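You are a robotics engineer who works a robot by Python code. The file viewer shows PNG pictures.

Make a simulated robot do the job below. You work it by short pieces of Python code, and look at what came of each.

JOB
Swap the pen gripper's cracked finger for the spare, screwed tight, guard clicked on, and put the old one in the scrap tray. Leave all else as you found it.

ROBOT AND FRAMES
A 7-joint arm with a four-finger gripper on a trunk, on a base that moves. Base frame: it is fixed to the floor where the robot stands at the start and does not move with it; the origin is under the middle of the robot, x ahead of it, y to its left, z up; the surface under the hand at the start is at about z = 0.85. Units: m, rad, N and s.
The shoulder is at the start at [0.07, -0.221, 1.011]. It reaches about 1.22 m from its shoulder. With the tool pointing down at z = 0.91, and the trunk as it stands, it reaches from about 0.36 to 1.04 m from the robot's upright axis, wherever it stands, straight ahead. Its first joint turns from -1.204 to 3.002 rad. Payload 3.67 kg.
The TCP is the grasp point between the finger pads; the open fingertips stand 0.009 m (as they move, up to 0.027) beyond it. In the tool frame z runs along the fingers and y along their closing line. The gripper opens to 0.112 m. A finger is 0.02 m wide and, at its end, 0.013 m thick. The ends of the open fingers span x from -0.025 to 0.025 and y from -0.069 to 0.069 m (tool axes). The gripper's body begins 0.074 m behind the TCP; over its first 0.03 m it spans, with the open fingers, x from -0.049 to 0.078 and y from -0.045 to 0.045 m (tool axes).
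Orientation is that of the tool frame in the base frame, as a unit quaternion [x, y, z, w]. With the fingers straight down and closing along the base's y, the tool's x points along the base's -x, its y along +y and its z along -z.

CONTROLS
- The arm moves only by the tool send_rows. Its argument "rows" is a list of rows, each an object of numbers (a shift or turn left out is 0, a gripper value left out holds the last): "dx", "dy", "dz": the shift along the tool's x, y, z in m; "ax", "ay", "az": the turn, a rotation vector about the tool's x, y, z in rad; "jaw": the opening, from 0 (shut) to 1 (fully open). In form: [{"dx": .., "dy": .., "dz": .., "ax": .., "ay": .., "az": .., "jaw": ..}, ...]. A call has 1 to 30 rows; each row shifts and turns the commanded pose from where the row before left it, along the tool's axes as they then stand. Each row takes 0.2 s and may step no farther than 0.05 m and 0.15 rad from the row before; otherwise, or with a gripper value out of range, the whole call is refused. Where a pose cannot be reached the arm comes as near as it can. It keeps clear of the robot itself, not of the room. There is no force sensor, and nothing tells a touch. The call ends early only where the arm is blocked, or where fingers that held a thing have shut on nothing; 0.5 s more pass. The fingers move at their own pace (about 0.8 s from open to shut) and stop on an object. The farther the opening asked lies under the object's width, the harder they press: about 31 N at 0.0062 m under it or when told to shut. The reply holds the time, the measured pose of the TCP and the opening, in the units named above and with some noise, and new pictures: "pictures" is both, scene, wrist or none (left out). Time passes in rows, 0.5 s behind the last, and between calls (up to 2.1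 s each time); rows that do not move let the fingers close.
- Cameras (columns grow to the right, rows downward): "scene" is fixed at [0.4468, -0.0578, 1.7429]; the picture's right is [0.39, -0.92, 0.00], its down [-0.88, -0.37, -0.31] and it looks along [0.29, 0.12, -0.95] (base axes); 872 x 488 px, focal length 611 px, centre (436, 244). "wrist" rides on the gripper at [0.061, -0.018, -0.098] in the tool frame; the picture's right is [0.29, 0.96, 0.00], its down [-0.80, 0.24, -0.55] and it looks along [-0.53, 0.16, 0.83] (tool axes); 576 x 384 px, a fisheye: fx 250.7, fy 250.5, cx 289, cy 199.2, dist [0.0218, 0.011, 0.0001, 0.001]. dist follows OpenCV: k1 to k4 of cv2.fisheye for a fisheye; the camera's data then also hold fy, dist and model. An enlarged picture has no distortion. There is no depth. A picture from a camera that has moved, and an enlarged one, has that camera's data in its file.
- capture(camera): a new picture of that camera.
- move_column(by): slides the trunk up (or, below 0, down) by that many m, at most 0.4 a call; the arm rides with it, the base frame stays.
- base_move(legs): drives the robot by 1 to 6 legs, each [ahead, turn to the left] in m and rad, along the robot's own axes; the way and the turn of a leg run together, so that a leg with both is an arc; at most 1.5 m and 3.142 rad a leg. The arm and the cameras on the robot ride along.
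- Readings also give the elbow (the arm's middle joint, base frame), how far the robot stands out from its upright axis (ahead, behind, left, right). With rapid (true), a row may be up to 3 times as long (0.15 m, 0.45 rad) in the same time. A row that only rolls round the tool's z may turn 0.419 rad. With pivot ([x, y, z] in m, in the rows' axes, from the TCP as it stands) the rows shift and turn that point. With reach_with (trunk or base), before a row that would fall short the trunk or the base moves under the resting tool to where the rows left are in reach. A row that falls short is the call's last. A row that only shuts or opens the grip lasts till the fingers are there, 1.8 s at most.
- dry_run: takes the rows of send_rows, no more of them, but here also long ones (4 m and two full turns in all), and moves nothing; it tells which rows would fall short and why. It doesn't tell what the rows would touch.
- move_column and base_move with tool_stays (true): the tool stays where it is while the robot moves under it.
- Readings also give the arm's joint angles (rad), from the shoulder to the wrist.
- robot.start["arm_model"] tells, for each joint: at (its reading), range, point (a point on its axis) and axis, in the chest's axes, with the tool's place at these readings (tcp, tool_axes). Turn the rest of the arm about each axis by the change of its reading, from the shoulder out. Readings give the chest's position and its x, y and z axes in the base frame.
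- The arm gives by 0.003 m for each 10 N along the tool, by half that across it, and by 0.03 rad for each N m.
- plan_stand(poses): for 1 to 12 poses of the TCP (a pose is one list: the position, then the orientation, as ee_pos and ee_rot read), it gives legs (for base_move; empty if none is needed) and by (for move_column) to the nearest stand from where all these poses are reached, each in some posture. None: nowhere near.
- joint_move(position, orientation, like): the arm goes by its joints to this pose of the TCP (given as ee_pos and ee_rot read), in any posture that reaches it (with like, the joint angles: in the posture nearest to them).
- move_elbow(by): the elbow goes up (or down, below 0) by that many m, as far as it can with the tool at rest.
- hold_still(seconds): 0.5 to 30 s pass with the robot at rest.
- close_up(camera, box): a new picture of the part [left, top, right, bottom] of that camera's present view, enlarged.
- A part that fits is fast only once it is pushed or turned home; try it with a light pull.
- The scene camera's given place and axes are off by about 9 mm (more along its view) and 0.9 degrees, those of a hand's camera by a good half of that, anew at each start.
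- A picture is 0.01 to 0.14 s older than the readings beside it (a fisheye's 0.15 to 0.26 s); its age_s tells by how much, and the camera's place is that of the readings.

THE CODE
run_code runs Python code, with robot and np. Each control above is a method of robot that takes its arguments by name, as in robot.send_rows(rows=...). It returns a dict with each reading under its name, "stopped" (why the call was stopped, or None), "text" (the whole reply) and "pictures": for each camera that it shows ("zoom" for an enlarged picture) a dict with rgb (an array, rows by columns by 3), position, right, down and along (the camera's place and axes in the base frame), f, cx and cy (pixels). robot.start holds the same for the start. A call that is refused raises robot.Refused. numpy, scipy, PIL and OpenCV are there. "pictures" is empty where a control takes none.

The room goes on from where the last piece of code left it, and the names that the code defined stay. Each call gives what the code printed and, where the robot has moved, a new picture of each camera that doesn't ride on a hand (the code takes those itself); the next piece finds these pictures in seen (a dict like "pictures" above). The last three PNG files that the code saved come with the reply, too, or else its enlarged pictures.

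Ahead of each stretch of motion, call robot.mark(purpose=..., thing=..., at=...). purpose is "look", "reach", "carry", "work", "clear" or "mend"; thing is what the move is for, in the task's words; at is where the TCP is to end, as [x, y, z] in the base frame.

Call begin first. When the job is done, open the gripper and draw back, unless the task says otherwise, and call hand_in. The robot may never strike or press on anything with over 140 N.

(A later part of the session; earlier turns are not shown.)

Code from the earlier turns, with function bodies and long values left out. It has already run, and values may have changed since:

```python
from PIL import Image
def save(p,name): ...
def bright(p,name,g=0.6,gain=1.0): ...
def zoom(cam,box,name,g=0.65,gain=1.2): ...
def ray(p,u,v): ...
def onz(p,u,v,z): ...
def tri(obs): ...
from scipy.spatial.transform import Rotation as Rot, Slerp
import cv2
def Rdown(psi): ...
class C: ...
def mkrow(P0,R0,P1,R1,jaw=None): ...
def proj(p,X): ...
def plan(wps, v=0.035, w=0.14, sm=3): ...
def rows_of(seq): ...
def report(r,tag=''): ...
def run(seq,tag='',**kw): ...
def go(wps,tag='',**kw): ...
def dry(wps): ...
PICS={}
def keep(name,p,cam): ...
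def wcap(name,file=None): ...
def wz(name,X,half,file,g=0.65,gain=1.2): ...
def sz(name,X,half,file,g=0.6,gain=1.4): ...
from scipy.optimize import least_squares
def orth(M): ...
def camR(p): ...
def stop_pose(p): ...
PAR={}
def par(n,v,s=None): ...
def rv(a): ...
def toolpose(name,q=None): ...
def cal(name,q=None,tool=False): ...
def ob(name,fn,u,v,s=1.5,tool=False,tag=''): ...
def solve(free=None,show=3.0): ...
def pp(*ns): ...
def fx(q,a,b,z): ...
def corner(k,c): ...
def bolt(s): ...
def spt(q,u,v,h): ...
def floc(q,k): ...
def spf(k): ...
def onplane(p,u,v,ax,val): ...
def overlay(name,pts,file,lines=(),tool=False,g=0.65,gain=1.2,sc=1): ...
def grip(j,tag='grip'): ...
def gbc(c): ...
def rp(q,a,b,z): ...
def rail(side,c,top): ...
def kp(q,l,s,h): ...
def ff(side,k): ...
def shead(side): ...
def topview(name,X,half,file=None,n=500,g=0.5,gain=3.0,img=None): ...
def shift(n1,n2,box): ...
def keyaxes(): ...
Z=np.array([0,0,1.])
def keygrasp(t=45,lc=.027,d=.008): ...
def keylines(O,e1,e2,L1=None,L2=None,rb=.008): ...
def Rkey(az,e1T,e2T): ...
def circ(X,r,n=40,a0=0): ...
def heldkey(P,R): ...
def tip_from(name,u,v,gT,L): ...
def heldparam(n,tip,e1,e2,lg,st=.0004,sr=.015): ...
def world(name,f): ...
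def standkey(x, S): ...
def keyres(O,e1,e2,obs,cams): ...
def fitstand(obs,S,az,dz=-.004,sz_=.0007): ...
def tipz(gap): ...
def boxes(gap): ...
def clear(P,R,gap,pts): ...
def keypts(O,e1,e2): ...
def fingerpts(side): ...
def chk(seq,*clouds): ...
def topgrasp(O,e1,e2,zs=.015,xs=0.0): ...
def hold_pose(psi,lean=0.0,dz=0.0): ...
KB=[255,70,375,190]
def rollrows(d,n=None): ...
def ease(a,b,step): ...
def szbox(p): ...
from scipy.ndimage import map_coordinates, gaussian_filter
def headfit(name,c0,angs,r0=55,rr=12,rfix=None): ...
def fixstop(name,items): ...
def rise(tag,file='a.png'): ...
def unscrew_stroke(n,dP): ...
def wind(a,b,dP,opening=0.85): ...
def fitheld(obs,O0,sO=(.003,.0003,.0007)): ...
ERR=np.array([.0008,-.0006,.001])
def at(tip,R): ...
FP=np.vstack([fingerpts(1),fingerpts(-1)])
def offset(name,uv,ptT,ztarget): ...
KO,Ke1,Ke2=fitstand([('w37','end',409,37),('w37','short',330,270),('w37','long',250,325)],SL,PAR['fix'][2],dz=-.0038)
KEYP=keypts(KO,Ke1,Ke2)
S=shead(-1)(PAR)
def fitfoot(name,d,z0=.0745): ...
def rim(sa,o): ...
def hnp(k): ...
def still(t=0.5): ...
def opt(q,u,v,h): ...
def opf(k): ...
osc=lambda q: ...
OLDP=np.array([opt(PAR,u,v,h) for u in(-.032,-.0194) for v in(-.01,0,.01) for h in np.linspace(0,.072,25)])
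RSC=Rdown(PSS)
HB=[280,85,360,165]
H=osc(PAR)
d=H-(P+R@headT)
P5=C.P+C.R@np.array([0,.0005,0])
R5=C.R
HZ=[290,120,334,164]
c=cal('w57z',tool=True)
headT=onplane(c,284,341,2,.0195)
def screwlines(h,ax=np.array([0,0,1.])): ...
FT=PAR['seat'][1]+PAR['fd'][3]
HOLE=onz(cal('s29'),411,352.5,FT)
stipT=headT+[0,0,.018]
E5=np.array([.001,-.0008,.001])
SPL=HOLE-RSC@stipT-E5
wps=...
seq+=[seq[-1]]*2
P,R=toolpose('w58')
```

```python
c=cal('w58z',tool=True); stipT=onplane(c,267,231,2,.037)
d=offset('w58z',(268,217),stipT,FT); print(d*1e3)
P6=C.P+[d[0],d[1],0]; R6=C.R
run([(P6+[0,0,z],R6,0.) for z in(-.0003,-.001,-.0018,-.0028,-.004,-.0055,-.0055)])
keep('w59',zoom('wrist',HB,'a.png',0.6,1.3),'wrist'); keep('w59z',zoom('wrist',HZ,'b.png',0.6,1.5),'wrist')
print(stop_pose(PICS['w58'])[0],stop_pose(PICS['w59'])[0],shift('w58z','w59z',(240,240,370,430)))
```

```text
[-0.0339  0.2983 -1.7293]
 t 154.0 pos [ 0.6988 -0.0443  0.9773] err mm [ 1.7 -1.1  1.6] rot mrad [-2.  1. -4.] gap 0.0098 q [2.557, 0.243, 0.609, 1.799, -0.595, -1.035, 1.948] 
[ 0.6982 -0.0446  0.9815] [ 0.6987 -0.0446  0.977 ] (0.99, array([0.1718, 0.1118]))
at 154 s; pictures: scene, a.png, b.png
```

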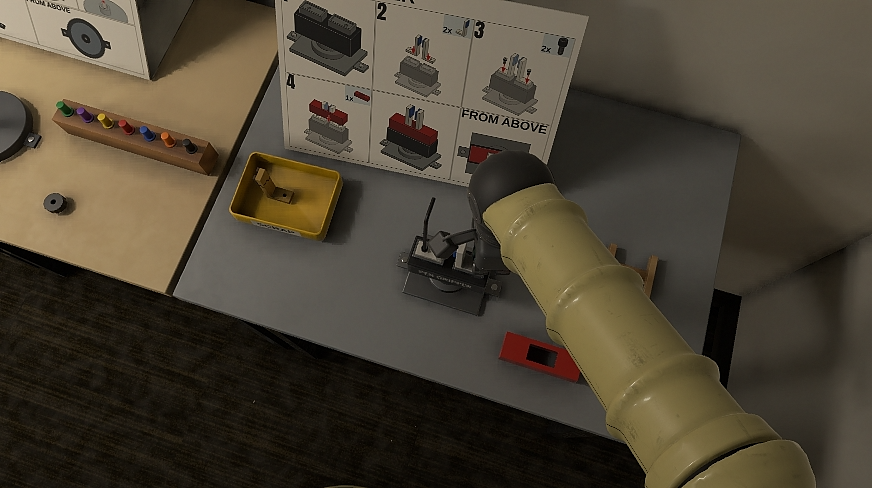

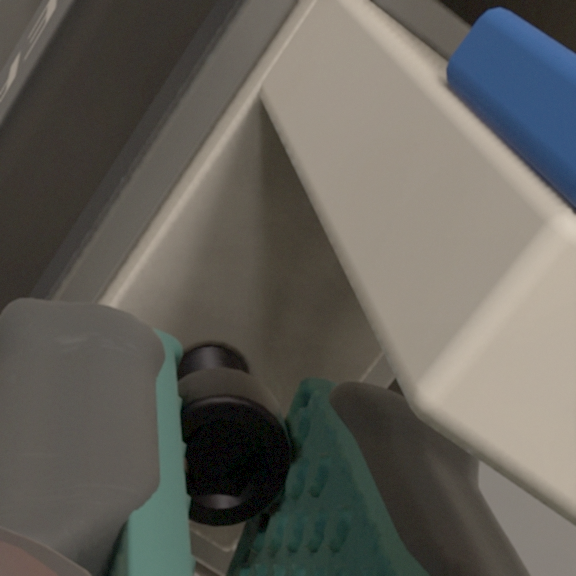

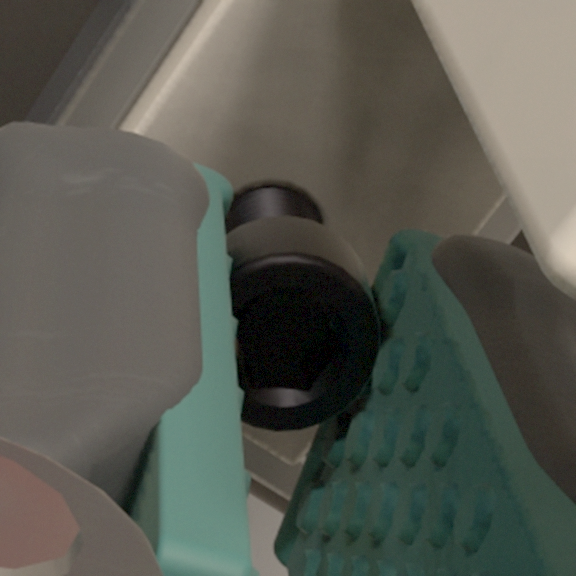

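```python
def relmove(n0,n1,items):
    c0,c1=cal(n0,tool=True),cal(n1,tool=True); X=[onplane(c0,*a,2,z) for a,b,z in items]
    s=least_squares(lambda t:np.concatenate([proj(c1,x-t)[0]-it[1] for x,it in zip(X,items)]),np.zeros(3),x_scale=.001); print('hand moved (tool mm)',s.x*1e3,s.fun.round(1)); return s.x
def track(n0,n1,uv,h=22,s=60):
    a=gaussian_filter(np.asarray(PICS[n0]['rgb']).astype('float32'),(1,1,0)); b=gaussian_filter(np.asarray(PICS[n1]['rgb']).astype('float32'),(1,1,0)); u,v=uv
    u0,v0=max(0,u-h-s),max(0,v-h-s); m=cv2.matchTemplate(b[v0:v+h+s,u0:u+h+s],a[v-h:v+h,u-h:u+h],cv2.TM_CCOEFF_NORMED); _,mx,_,(i,j)=cv2.minMaxLoc(m); return (u0+i+h,v0+j+h)
zF=.9815-FT; zT=.9815-1.0067
items=[(uv,track('w58','w59',uv),z) for uv,z in(((403,362),zT),((537,186),zT),((258,80),zF))]; print(items)
relmove('w58','w59',items)
print(proj(cal('w59z',tool=True),[stipT-[0,0,z] for z in(0,.001,.002,.003,.004)]))
acc=np.mean([np.asarray(robot.close_up(camera='wrist',box=HZ)['pictures']['zoom']['rgb']).astype(float) for i in range(4)],0)
crop=lambda a:cv2.resize((np.clip(np.asarray(a)[140:270,200:350]/255*2.5,0,1)**.55*255).astype('uint8'),None,fx=4,fy=4,interpolation=cv2.INTER_CUBIC)
Image.fromarray(np.hstack([crop(PICS['w58z']['rgb']),crop(acc)])).save('a.png')
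```

```text
[((403, 362), (421, 401), -0.02519999999999989), ((537, 186), (554, 206), -0.02519999999999989), ((258, 80), (262, 91), np.float64(0.038763537539121984))]
hand moved (tool mm) [0.0118 0.1768 3.941 ] [-4.7 -5.2  5.1  5.6 -1.2 -1.4]
[[267.     231.    ]
 [268.136  236.7908]
 [269.287  242.6584]
 [270.4534 248.6043]
 [271.6355 254.6302]]
at 154 s; pictures: a.png
```

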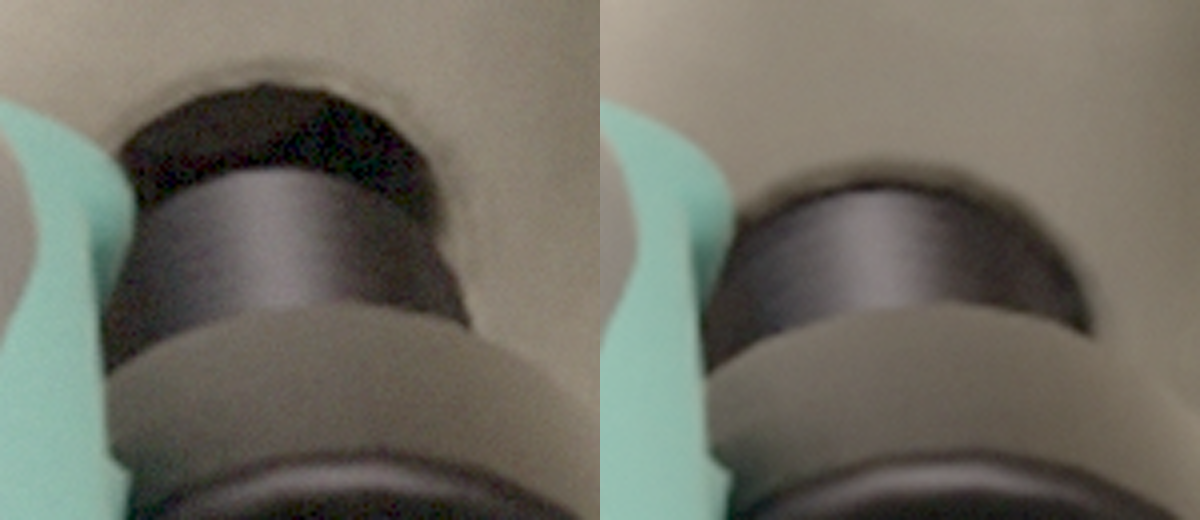

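```python
P7=P6+R6@np.array([.0002,0,0])
run([(P7+[0,0,z],R6,0.) for z in(-.007,-.0088,-.0105,-.0105)])
keep('w60z',zoom('wrist',HZ,'a.png',0.6,1.5),'wrist'); print(stop_pose(PICS['w60z'])[0])
robot.mark(purpose='clear',thing='screw',at=(C.P+[0,0,.03]).tolist())
P8=C.P.copy()
run([(P8,R6,0.2)]+[(P8+[0,0,z],R6,0.2) for z in(.003,.009,.018)])
keep('w61',zoom('wrist',HB,'b.png',0.5,2.2),'wrist'); wz('w61z',S+[0,0,.004],20,'c.png',0.5,3)
print(proj(cal('w61'),HOLE+[0,0,.0103]))
```

```text
t 155.0 pos [ 0.6985 -0.0436  0.972 ] err mm [ 1.5 -0.6  1.3] rot mrad [-3. -1. -5.] gap 0.0098 q [2.553, 0.239, 0.604, 1.805, -0.597, -1.023, 1.951] 
[ 0.6985 -0.0441  0.9719]
 t 156.5 pos [ 0.6978 -0.0446  0.9903] err mm [ 0.8 -1.6  1.6] rot mrad [-3. -1. -4.] gap 0.0227 q [2.567, 0.25, 0.62, 1.792, -0.592, -1.056, 1.95] 
[[215.922 371.94 ]]
at 157 s; pictures: scene, a.png, b.png, c.png
```

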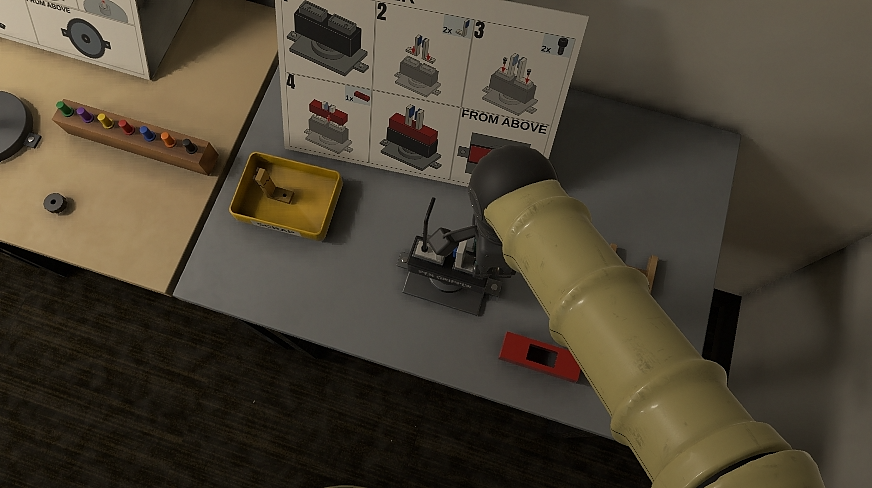

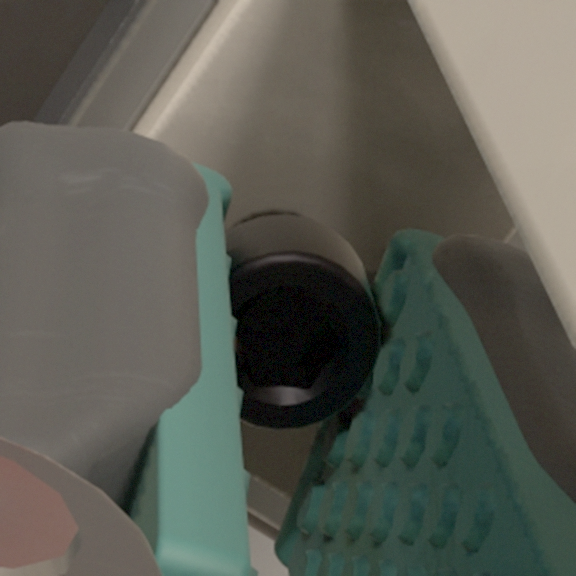

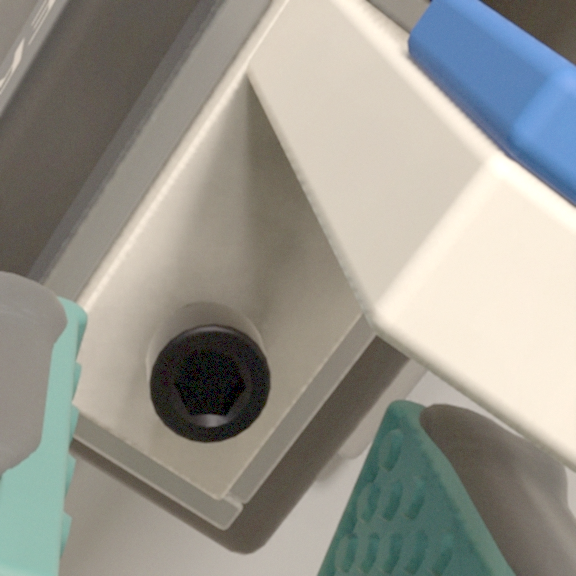

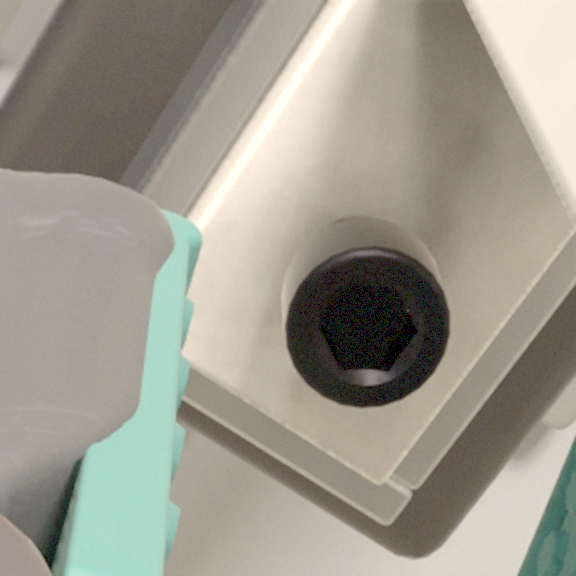

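```python
c=cal('w61z'); V=[onz(c,*uv,.952) for uv in((320,327),(418,329),(344,370),(390,370))]
print([np.degrees(np.arctan2(*(a-b)[[1,0]]))%60 for a,b in((V[1],V[0]),(V[3],V[2]),(V[2],V[0]),(V[3],V[1]))], np.linalg.norm(V[1]-V[0]))
HEX=np.degrees(np.arctan2(*(V[1]-V[0])[[1,0]]))%60
TP,TR=topgrasp(KO,Ke1,Ke2,zs=.014,xs=.0115); TP=TP-ERR
wps=[(C.P+[.001,-.008,.04],Rdown(122),None,0.018),(fx(PAR,0,-.045,1.085),Rdown(200),0.28),(TP-Ke1*.034+[0,-.015,0],Rdown(335),None),(TP-Ke1*.028,TR,None)]
seq=plan(wps,w=.145); seq+=[seq[-1]]; chk(seq,KEYP,FP); print(dry(wps))
robot.mark(purpose='reach',thing='hex key',at=TP.tolist())
run(seq)
keep('w62',zoom('wrist',KB,'a.png',0.55,1.6),'wrist'); overlay('w62',[],'b.png',keylines(KO,Ke1,Ke2),gain=1.6)
```

```text
[np.float64(37.504256343739954), np.float64(38.711893360027474), np.float64(38.7135429622543), np.float64(37.54739717343192)] 0.005851802700636773
[32. 41. 54. 60. 59. 57. 56. 58. 59. 60. 60. 59. 56. 52. 48. 43. 39. 37. 37. 37. 36. 36. 32. 27. 24. 22. 21. 21. 21. 21. 21. 19. 18. 19. 20. 20. 20.]
[ 6.  9. 11. 10.  8.  9. 13. 18. 24. 30. 35. 41. 46. 50. 52. 52. 52. 52. 52. 52. 52. 52. 52. 52. 52. 52. 51. 51. 51. 51. 51. 49. 47. 46. 44. 44. 44.]
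every row is in reach
 t 162.9 pos [0.6868 0.0274 1.0859] err mm [ 2.8 -1.9  1.6] rot mrad [-1. -4. -5.] gap 0.0313 q [2.155, 0.429, 1.391, 1.665, -1.042, -1.6, -1.368] 
 t 164.7 pos [0.685  0.0465 1.0808] err mm [ 2.  -1.8  2.5] rot mrad [ 2.  3. -5.] gap 0.0313 q [2.051, 0.396, 1.501, 1.606, -1.038, -1.7, -2.005]
at 165 s; pictures: scene, a.png, b.png
```

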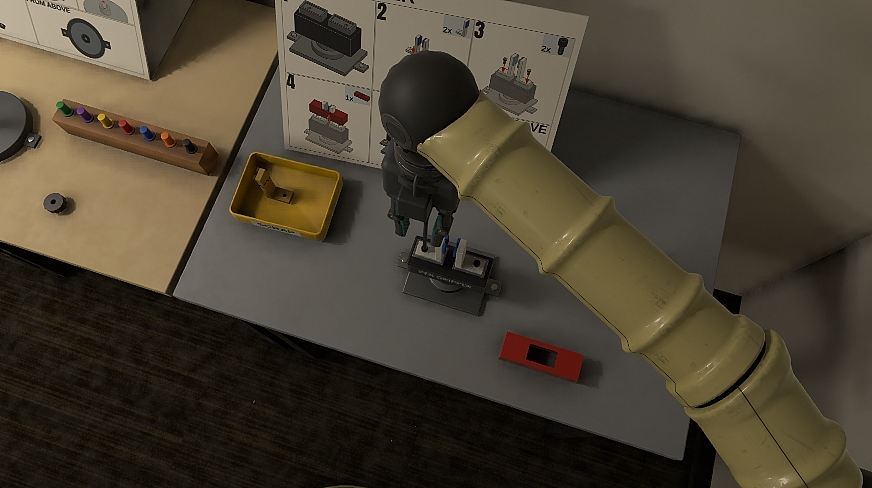

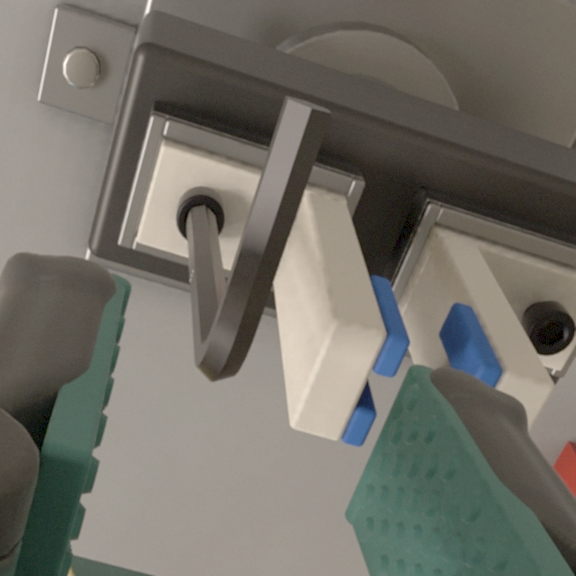

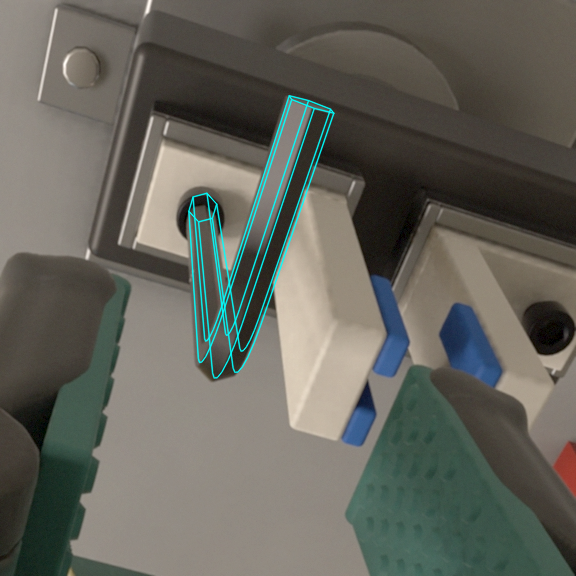

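```python
try: rise('r10','c.png')
except Exception as e: print('no rise')
fixstop('w62',[(bolt(1),(80,67),1),(shead(1),(200.5,216),1.5),(ff(1,'oB'),(163,140),2),(ff(1,'oF'),(135,243),2)])
P,R=toolpose('w62'); dP=P-C.P
TP,TR=topgrasp(KO,Ke1,Ke2,zs=.014,xs=.0115); TP=TP-dP
seq=plan([(TP,TR,0.16,0.012)],sm=2); run(seq+[(TP,TR,0.16),(TP,TR,0.)])
assert 0.004<C.r['finger_gap']<0.007
keep('w63',zoom('wrist',KB,'x.png',0.55,1.6),'wrist')
tT=np.array([.0115,0,.1062]); tip0=C.P+C.R@tT
R0,R1=C.R,Rdown(5.6); a=Rot.from_matrix(R0.T@R1).as_rotvec(); seq=[]
for t in(.3,.7,1):
    R=R0@rv(a*t); seq.append((tip0-R@tT,R,0.))
P1=seq[-1][0]; seq+=[(P1+[0,0,d],R1,0.) for d in(.001,.004,.008,.013)]
robot.mark(purpose='carry',thing='hex key',at=(S+[0,0,.0004]-Rdown(38)@tT).tolist())
run(seq)
KZ=[275,90,340,155]; keep('w64',zoom('wrist',KZ,'a.png',0.55,1.8),'wrist'); bright(PICS['w63'],'b.png'); Image.open('c.png').save('c.png')
```

```text
match 0.88 [  2.8295 -11.4686] rise mm 4.16
rms 0.9868249140377744
true-cmd [ 1.7104 -1.7238  2.2074]
 t 166.7 pos [0.6804 0.0474 1.0502] err mm [ 0.7 -2.   1. ] rot mrad [ 2.  1. -5.] gap 0.0054 q [2.023, 0.407, 1.489, 1.649, -1.065, -1.663, -1.988] 
 t 168.5 pos [0.6709 0.048  1.0633] err mm [ 0.6 -1.6  1.7] rot mrad [ 4.  4. -6.] gap 0.0054 q [2.063, 0.421, 1.485, 1.702, -1.107, -1.628, -1.957]
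at 169 s; pictures: scene, a.png, b.png, c.png
```

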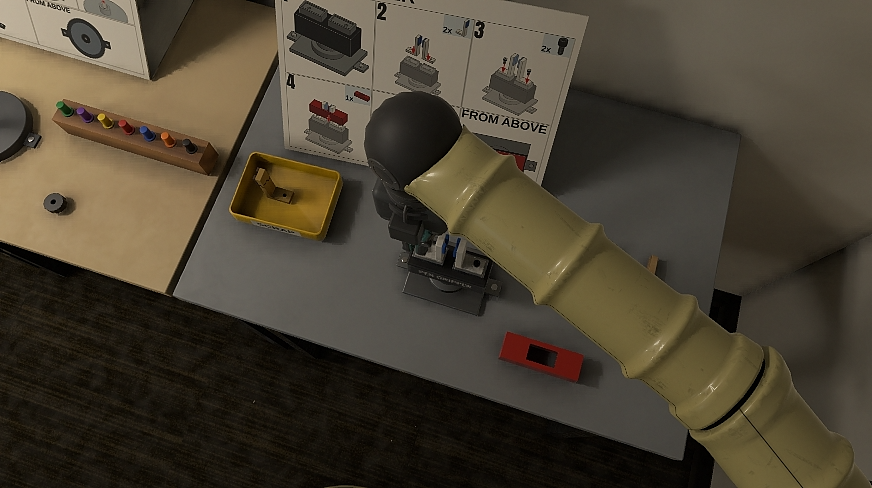

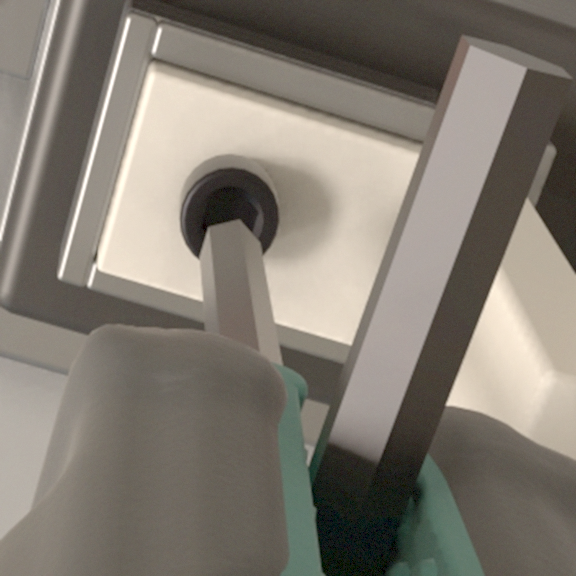

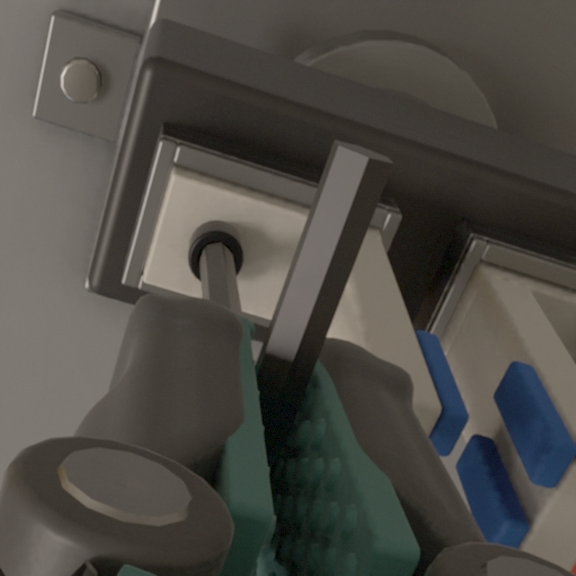

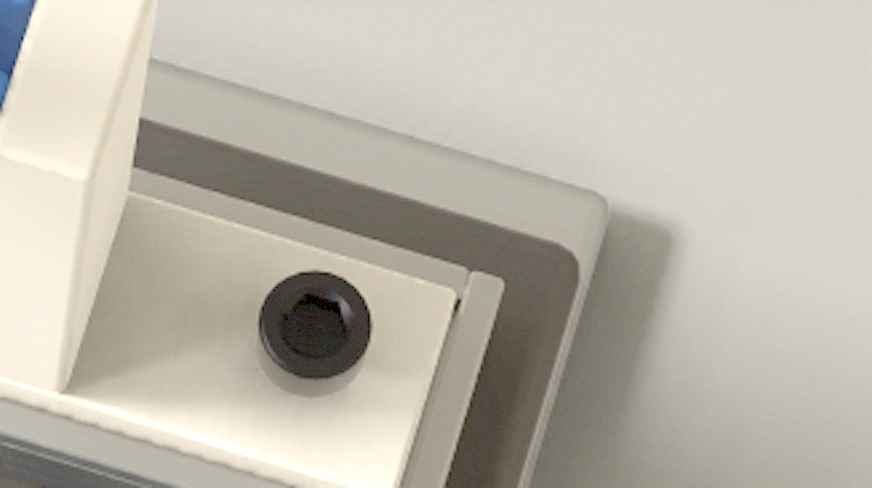

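```python
OT,e1T,e2T=fitheld([('w64','tip',231,248),('w64','long',240,330),('w64','end',517,56),('w64','short',380,420)],np.array([.0115,0,.0135]))
tipT=OT+e1T*PAR['kd'][0]; S=shead(-1)(PAR); S4=S+[0,0,.0041]; print(S)
overlay('w64',[],'c.png',keylines(OT,e1T,e2T),tool=True,gain=1.8)
RL=Rkey(np.radians(38),e1T,e2T); Ra=Rkey(np.radians(12),e1T,e2T); Rb=Rkey(np.radians(32),e1T,e2T); ERR=np.array([.001,-.0008,.0012])
wps=[(at(fx(PAR,.03,.034,.969),Ra),Ra,None,0.012),(at(fx(PAR,.03,-.034,.971),Rb),Rb,None,0.018),(at(S4+[0,0,.009],RL),RL,None,0.012),(at(S4+[0,0,.0022],RL),RL,None,0.006)]
seq=plan(wps); seq+=[seq[-1]]*2
print([round(np.hypot(*((P+R@tipT)-FP)[:,:2].T).min()*1e3) for P,R,j in seq])
run(seq)
keep('w65',zoom('wrist',KZ,'a.png',0.5,2.2),'wrist')
P,R=toolpose('w65'); print((P+R@tipT-S4)*1e3, proj(cal('w65'),[S4,P+R@tipT]))
```

```text
O [0.0122 0.0002 0.0132] rot deg [-0.5209 -0.8495  0.5615] tip [0.0108 0.001  0.1055] res [-0.4  0.  -0.5  0.1  0.1  0.4  0.2  0.5 -0.4 -0.2 -0.3  0.3]
[ 0.6911 -0.0268  0.9485]
[19, 19, 19, 20, 19, 19, 19, 19, 19, 18, 17, 18, 18, 18, 18, 18, 18]
 t 172.0 pos [ 0.6823 -0.0343  1.0609] err mm [ 1.9 -0.6  2. ] rot mrad [ 2. -3. -5.] gap 0.0054 q [2.0, 0.569, 1.555, 1.763, -1.173, -1.693, -2.59] 
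[ 0.6546 -0.4798  2.2439] [[220.9808 242.0364]
 [230.2073 248.0744]]
at 172 s; pictures: scene, c.png, a.png
```

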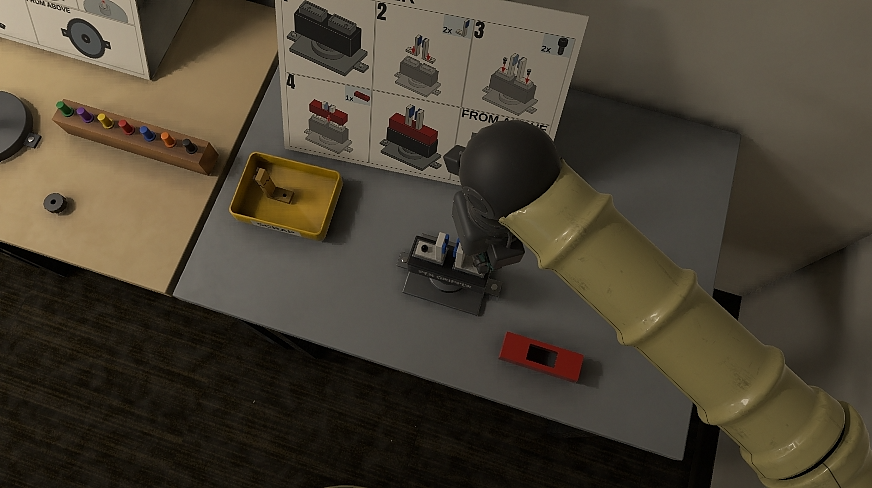

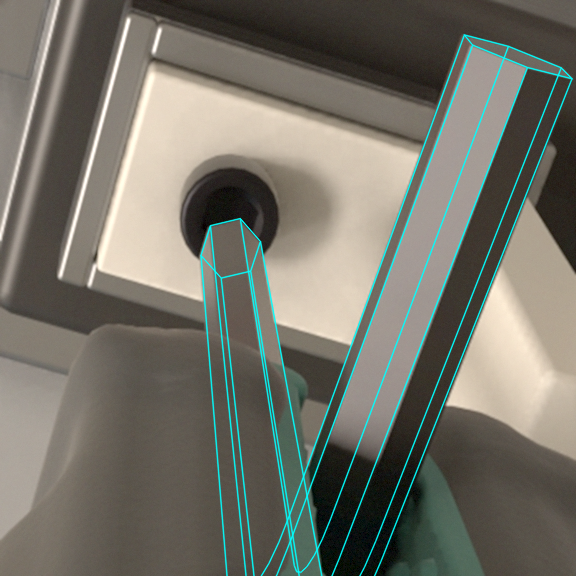

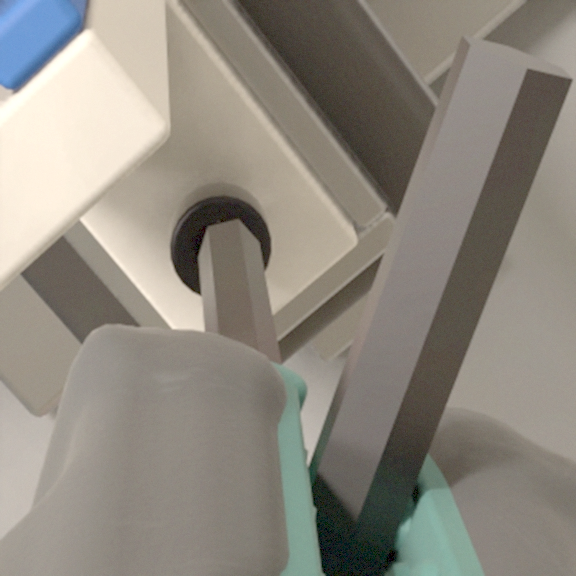

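```python
tipT=onplane(cal('w65',tool=True),229.5,248,2,tipT[2])
d=offset('w65',(220.5,246),tipT,S4[2]); print(d*1e3)
P0=C.P.copy(); dd=np.array([d[0],d[1],0])
run([(P0+dd+[0,0,z],C.R,0.) for z in(-.0004,-.0012,-.0022,-.0034,-.0048,-.006,-.007,-.007)])
keep('w66',zoom('wrist',KZ,'a.png',0.5,2.2),'wrist')
P,R=toolpose('w66'); print((P+R@tipT-S4)*1e3, proj(cal('w66',tool=True),[tipT-e1T*z for z in(0,.002,.004)]))
```

```text
[-0.8489  0.1541 -2.2443]
 t 173.8 pos [ 0.6802 -0.0344  1.0546] err mm [ 0.7 -0.9  2.7] rot mrad [-2. -4. -7.] gap 0.0054 q [1.998, 0.571, 1.548, 1.775, -1.178, -1.684, -2.585] 
[-0.9618 -0.5731 -4.7132] [[229.5    248.    ]
 [230.2035 253.3904]
 [230.9197 258.8787]]
at 174 s; pictures: scene, a.png
```

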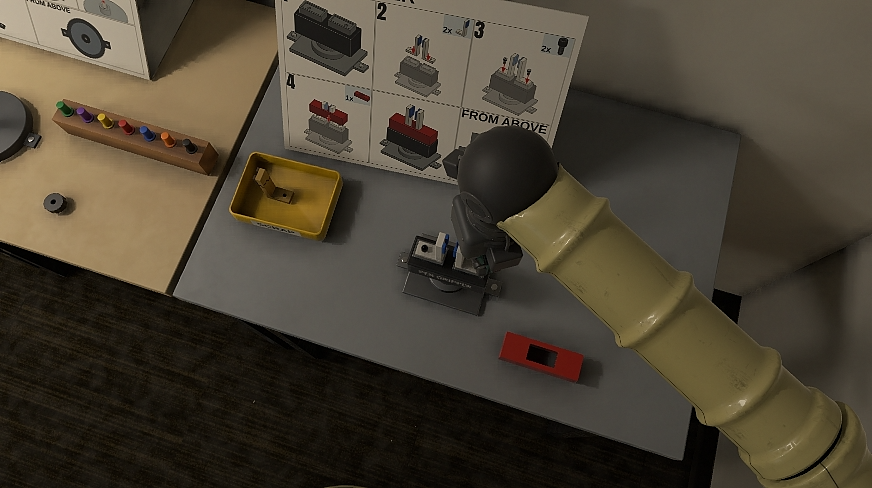

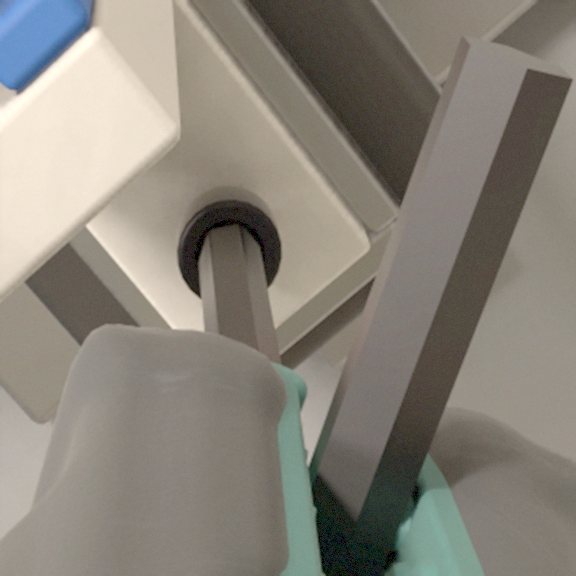

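```python
def ecc(n0,n1,uv,h=24,guess=None):
    a=cv2.cvtColor(np.asarray(PICS[n0]['rgb']).astype('uint8'),cv2.COLOR_RGB2GRAY).astype('float32'); b=cv2.cvtColor(np.asarray(PICS[n1]['rgb']).astype('uint8'),cv2.COLOR_RGB2GRAY).astype('float32')
    g=guess or track(n0,n1,uv,h); u,v=uv; W=np.array([[1,0,g[0]-h],[0,1,g[1]-h]],'float32')
    cc,W=cv2.findTransformECC(a[v-h:v+h,u-h:u+h],b,W,cv2.MOTION_TRANSLATION,(3,100,1e-5),None,3); return tuple(W[:,2]+h)
zc=1.0604
items=[(uv,ecc('w65','w66',uv,h,g),zc-z) for uv,g,z,h in(((165,133),(176,137),1.0067,24),((90,32),(98,31),1.0067,24),((356,237),(369,242),FT,18),((80,220),(85,222),.94,20),((38,405),(42,412),.855,20))]
print(np.round([[*a,*b] for a,b,z in items],1)); relmove('w65','w66',items)
```

```text
[[165.  133.  175.2 135.5]
 [ 90.   32.   96.6  30.1]
 [356.  237.  368.3 242.1]
 [ 80.  220.   85.8 226.5]
 [ 38.  405.   38.9 411.7]]
hand moved (tool mm) [-1.2945 -0.2317  6.4726] [ 0.1  0.6  0.3  0.2  0.5  0.2 -1.7 -1.7  1.   0.3]
at 174 s; pictures: none, as the robot has not moved
```

```python
R0=C.R.copy(); tip0=C.P+R0@tipT; tipc=np.array([S[0]-.001,S[1]+.0007,tip0[2]]); print(tip0,tipc)
angs=ease(0,-365.0,8.3); seq=[]
for i,a in enumerate(angs):
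    R=rv([0,0,np.radians(a)])@R0; k=min(1,(i+1)/3); tip=tip0+(tipc-tip0)*k+[0,0,-.0004*k+a/360*.001]
    seq.append((tip-R@tipT,R,0.))
print(len(seq))
robot.mark(purpose='work',thing='screw of the new finger',at=seq[-1][0].tolist())
run(seq[:24]); keep('w67',zoom('wrist',KZ,'a.png',0.5,2.2),'wrist')
run(seq[24:]+[seq[-1]]); keep('w68',zoom('wrist',KZ,'b.png',0.5,2.2),'wrist')
print(stop_pose(PICS['w68'])[0]-C.P)
```

```text
[ 0.6892 -0.0258  0.9466] [ 0.6901 -0.0261  0.9466]
46
 t 179.0 pos [ 0.7025 -0.0204  1.0537] err mm [ 1.5 -0.1  2.7] rot mrad [ 3. -4. -6.] gap 0.0054 q [2.339, 0.433, 1.065, 1.698, -0.899, -1.41, 0.546] 
 t 183.9 pos [ 0.6816 -0.0343  1.0531] err mm [ 1.8 -1.3  2.6] rot mrad [ 5.  1. -4.] gap 0.0054 q [2.798, -0.035, 0.332, 1.772, -0.073, -1.023, 2.92] 
[ 0.0013 -0.0011  0.0022]
at 184 s; pictures: scene, a.png, b.png
```

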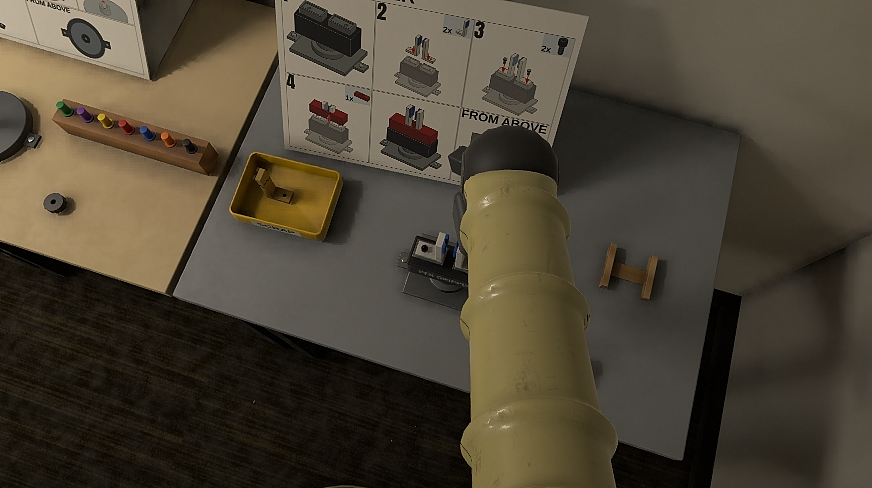

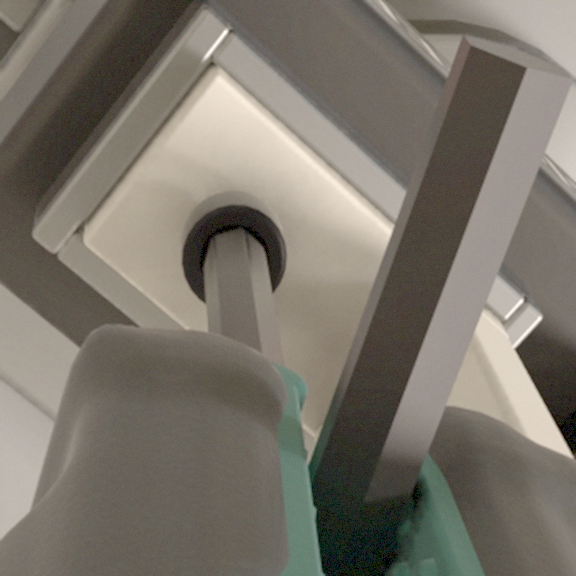

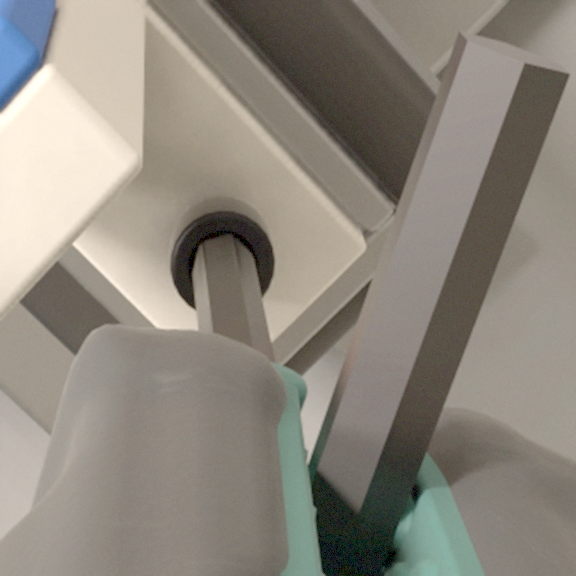

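```python
grip(0.85)
keep('w69',zoom('wrist',KB,'a.png',0.55,1.6),'wrist'); keep('w69s',zoom('wrist',KZ,'b.png',0.5,2.2),'wrist')
```

```text
grip t 185.1 pos [ 0.6825 -0.0338  1.0535] err mm [ 2.7 -0.8  3. ] rot mrad [-3.  1. -2.] gap 0.0953 q [2.8, -0.038, 0.33, 1.772, -0.075, -1.025, 2.92]
at 185 s; pictures: scene, a.png, b.png
```

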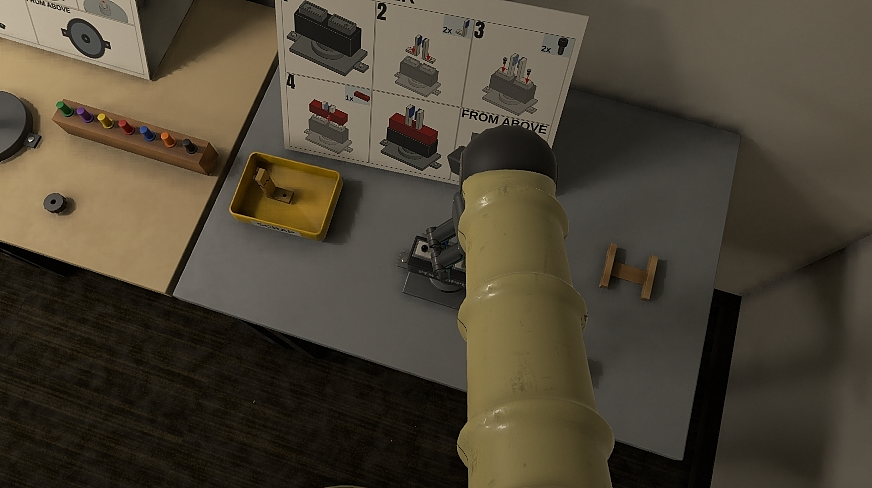

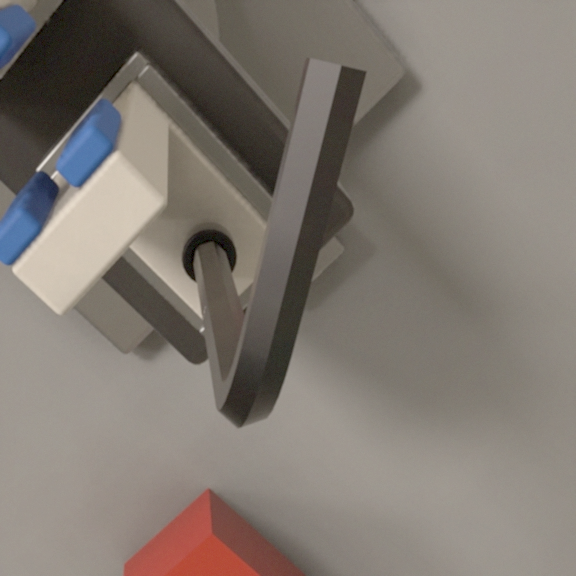

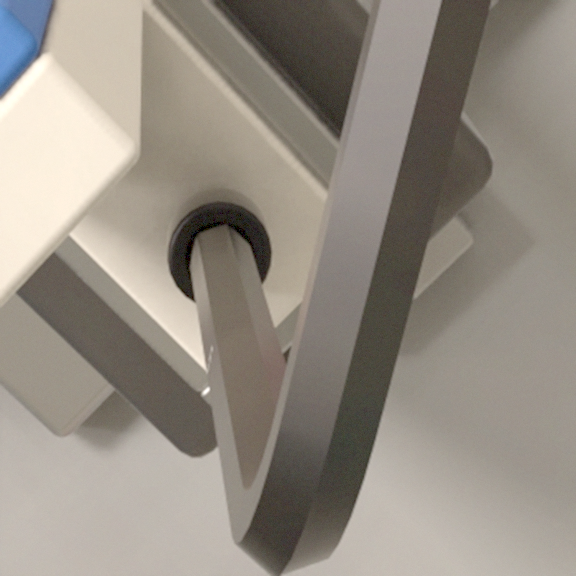

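```python
keep('w70',zoom('wrist',KB,'x.png',0.55,1.6),'wrist'); print(shift('w69','w70',(280,40,390,160)))
fixstop('w69',[(corner('plate','BR'),(405,71),2),(rim(1,0),(139,51),2),(corner('plate','FR'),(126,354),2.5)])
S3=S+[0,0,.0031]; print(proj(cal('w69'),S3))
O,e1,e2=fitstand([('w69','end',337,66),('w69','short',276,300),('w69s','long',237,330)],S3,np.radians(35),dz=-.0037)
overlay('w69',[],'a.png',keylines(O,e1,e2),gain=1.6)
```

```text
(0.999, array([-0.0068, -0.0128]))
rms 0.47563603424969825
true-cmd [ 1.6361 -1.1798  2.6703]
[[209.8481 258.4812]]
lean deg [2.7234 2.5789] az 37.81482791244111 tip [-3.7103  0.0071 -0.0033] res [-0.  -0.  -0.   0.   0.2  0.2 -0.   0.  -0. ]
at 185 s; pictures: x.png, a.png
```

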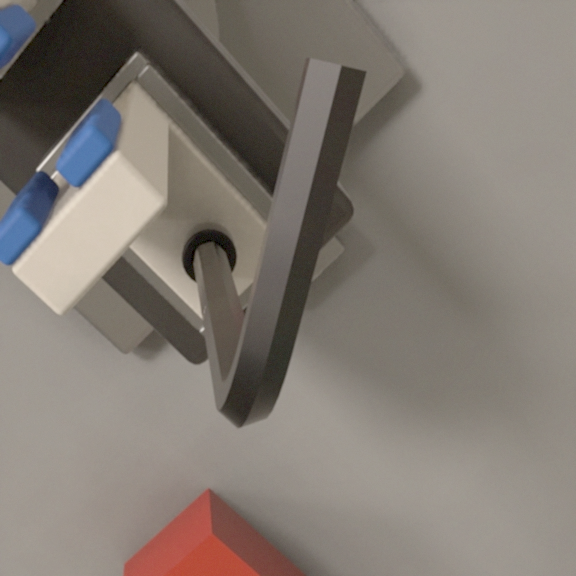

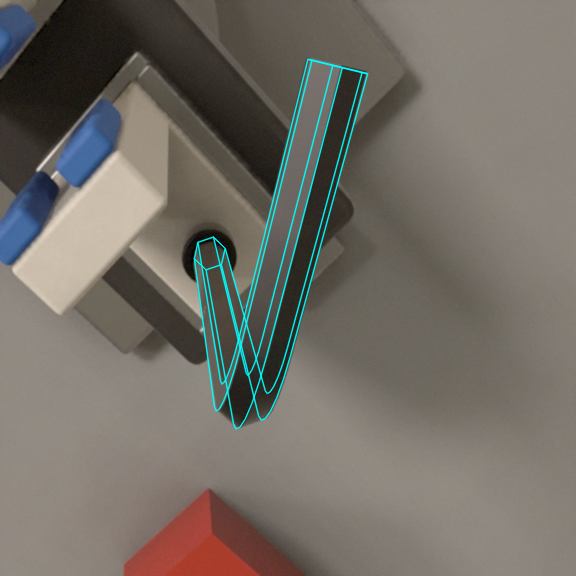

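```python
E6=np.array([.0011,-.0008,.0018]); tT0=np.array([0,0,.1068])
def axis_pose(psi,h,Rt=np.eye(3)):
    R=Rt@Rdown(psi); return S+[0,0,h-.0038]-E6-R@tT0,R
def leanrot(e1,k=1.0):
    ax=np.cross(-Z,e1); return rv(ax*k)
def windback(psi0,psi1,h,e1,opening=0.85):
    P,R=axis_pose(psi0,h); P0=C.P.copy(); Rt0=Rot.from_matrix(C.R@Rdown(psi0).T).as_rotvec()
    seq=[((P+P0)/2,rv(Rt0*.5)@Rdown(psi0+5),opening),(P,Rdown(psi0+13),opening)]
    a,b=psi0+13,psi1-12; n=int(np.ceil((b-a-30)/23)); ps=[a+15]+list(np.linspace(a+15,b-15,n+1)[1:])+[b]
    seq+=[(P,Rdown(p),opening) for p in ps]
    seq+=[(*axis_pose(psi1-4.5,h,leanrot(e1,.5)),opening),(*axis_pose(psi1,h,leanrot(e1)),opening)]
    return seq
def drive(psi0,psi1,h,e1,step=20.,press=.001):
    seq=[(C.P,C.R,0.),(*axis_pose(psi0-4,h-press/2,leanrot(e1,.5)),0.),(*axis_pose(psi0-11.5,h-press),0.)]; P=seq[-1][0]
    return seq+[(P,Rdown(p),0.) for p in ease(psi0-11.5,psi1,step)]
robot.mark(purpose='work',thing='screw of the new finger',at=axis_pose(0,.0031)[0].tolist())
run(windback(33,397.8,.0031,e1))
h=rise('r11'); keep('w71',zoom('wrist',KB,'b.png',0.55,1.6),'wrist'); overlay('w71',[],'c.png',keylines(O,e1,e2),gain=1.6)
```

```text
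t 189.5 pos [ 0.6962 -0.0228  1.0562] err mm [ 1.2 -1.6  3.7] rot mrad [-4.  2.  1.] gap 0.0953 q [2.061, 0.499, 1.442, 1.681, -1.107, -1.698, -2.634] 
match 0.98 [ 1.9069 -8.1817] rise mm 3.13
at 189 s; pictures: scene, a.png, b.png, c.png
```

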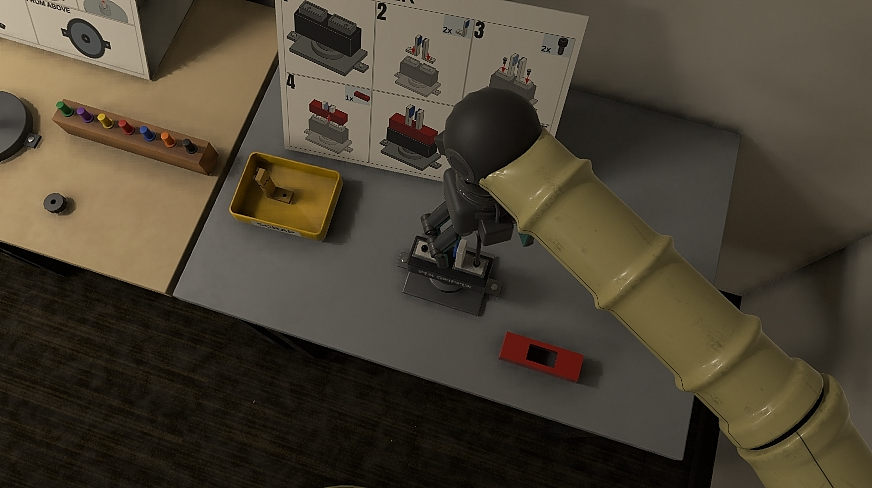

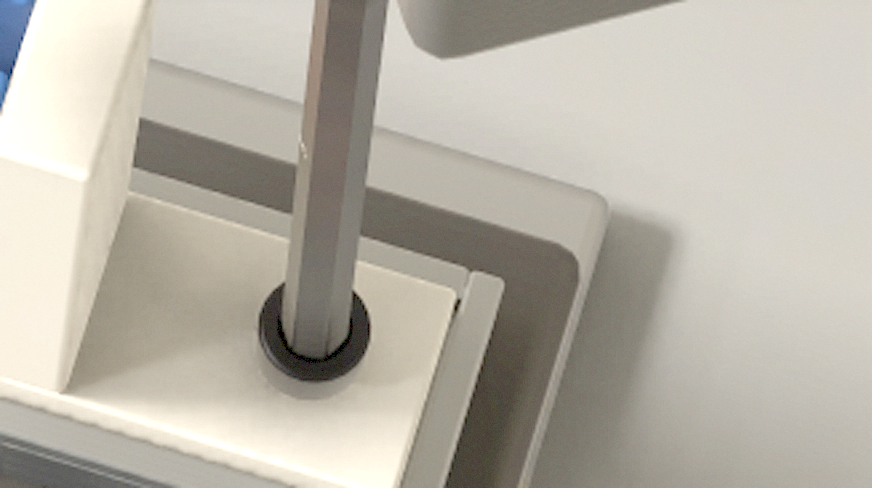

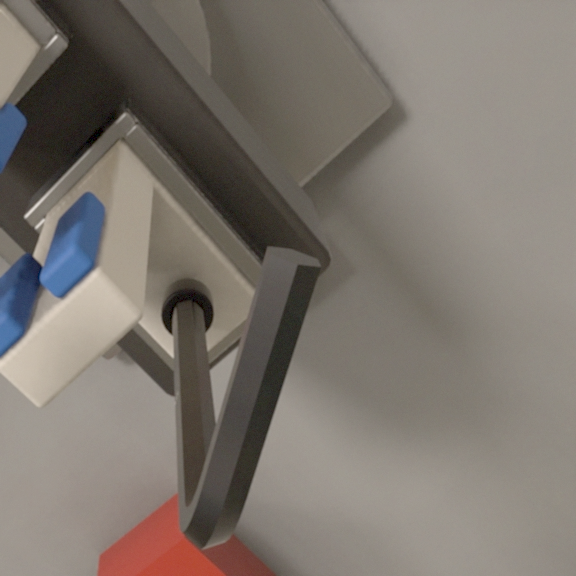

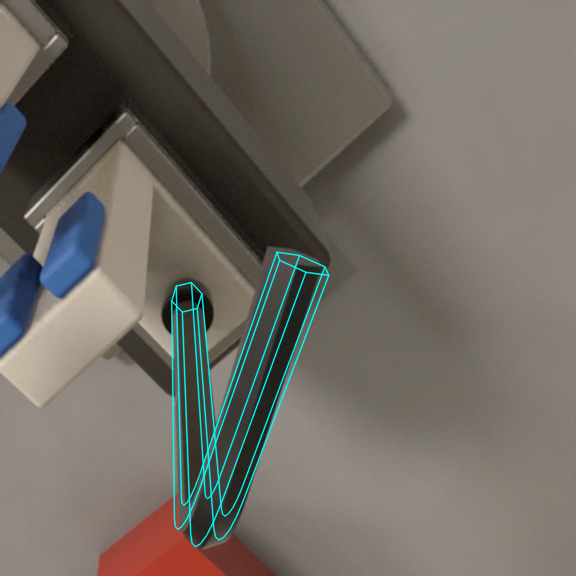

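```python
E6=np.array([.0012,-.001,.0022])
robot.mark(purpose='work',thing='screw of the new finger',at=axis_pose(0,.0021)[0].tolist())
run(drive(397.8,33,.0031,e1))
keep('w72',zoom('wrist',KB,'a.png',0.55,1.6),'wrist')
grip(0.85)
keep('w73',zoom('wrist',KB,'b.png',0.55,1.6),'wrist')
```

```text
t 195.2 pos [ 0.6922 -0.0267  1.0545] err mm [ 2.3 -0.9  3.1] rot mrad [ -1.   2. -10.] gap 0.0051 q [2.794, -0.101, 0.29, 1.733, -0.007, -1.049, 2.885] 
grip t 196.1 pos [ 0.6917 -0.027   1.0544] err mm [ 1.8 -1.2  3. ] rot mrad [ 1. -2. -6.] gap 0.0955 q [2.796, -0.099, 0.29, 1.735, -0.009, -1.045, 2.882]
at 196 s; pictures: scene, a.png, b.png
```

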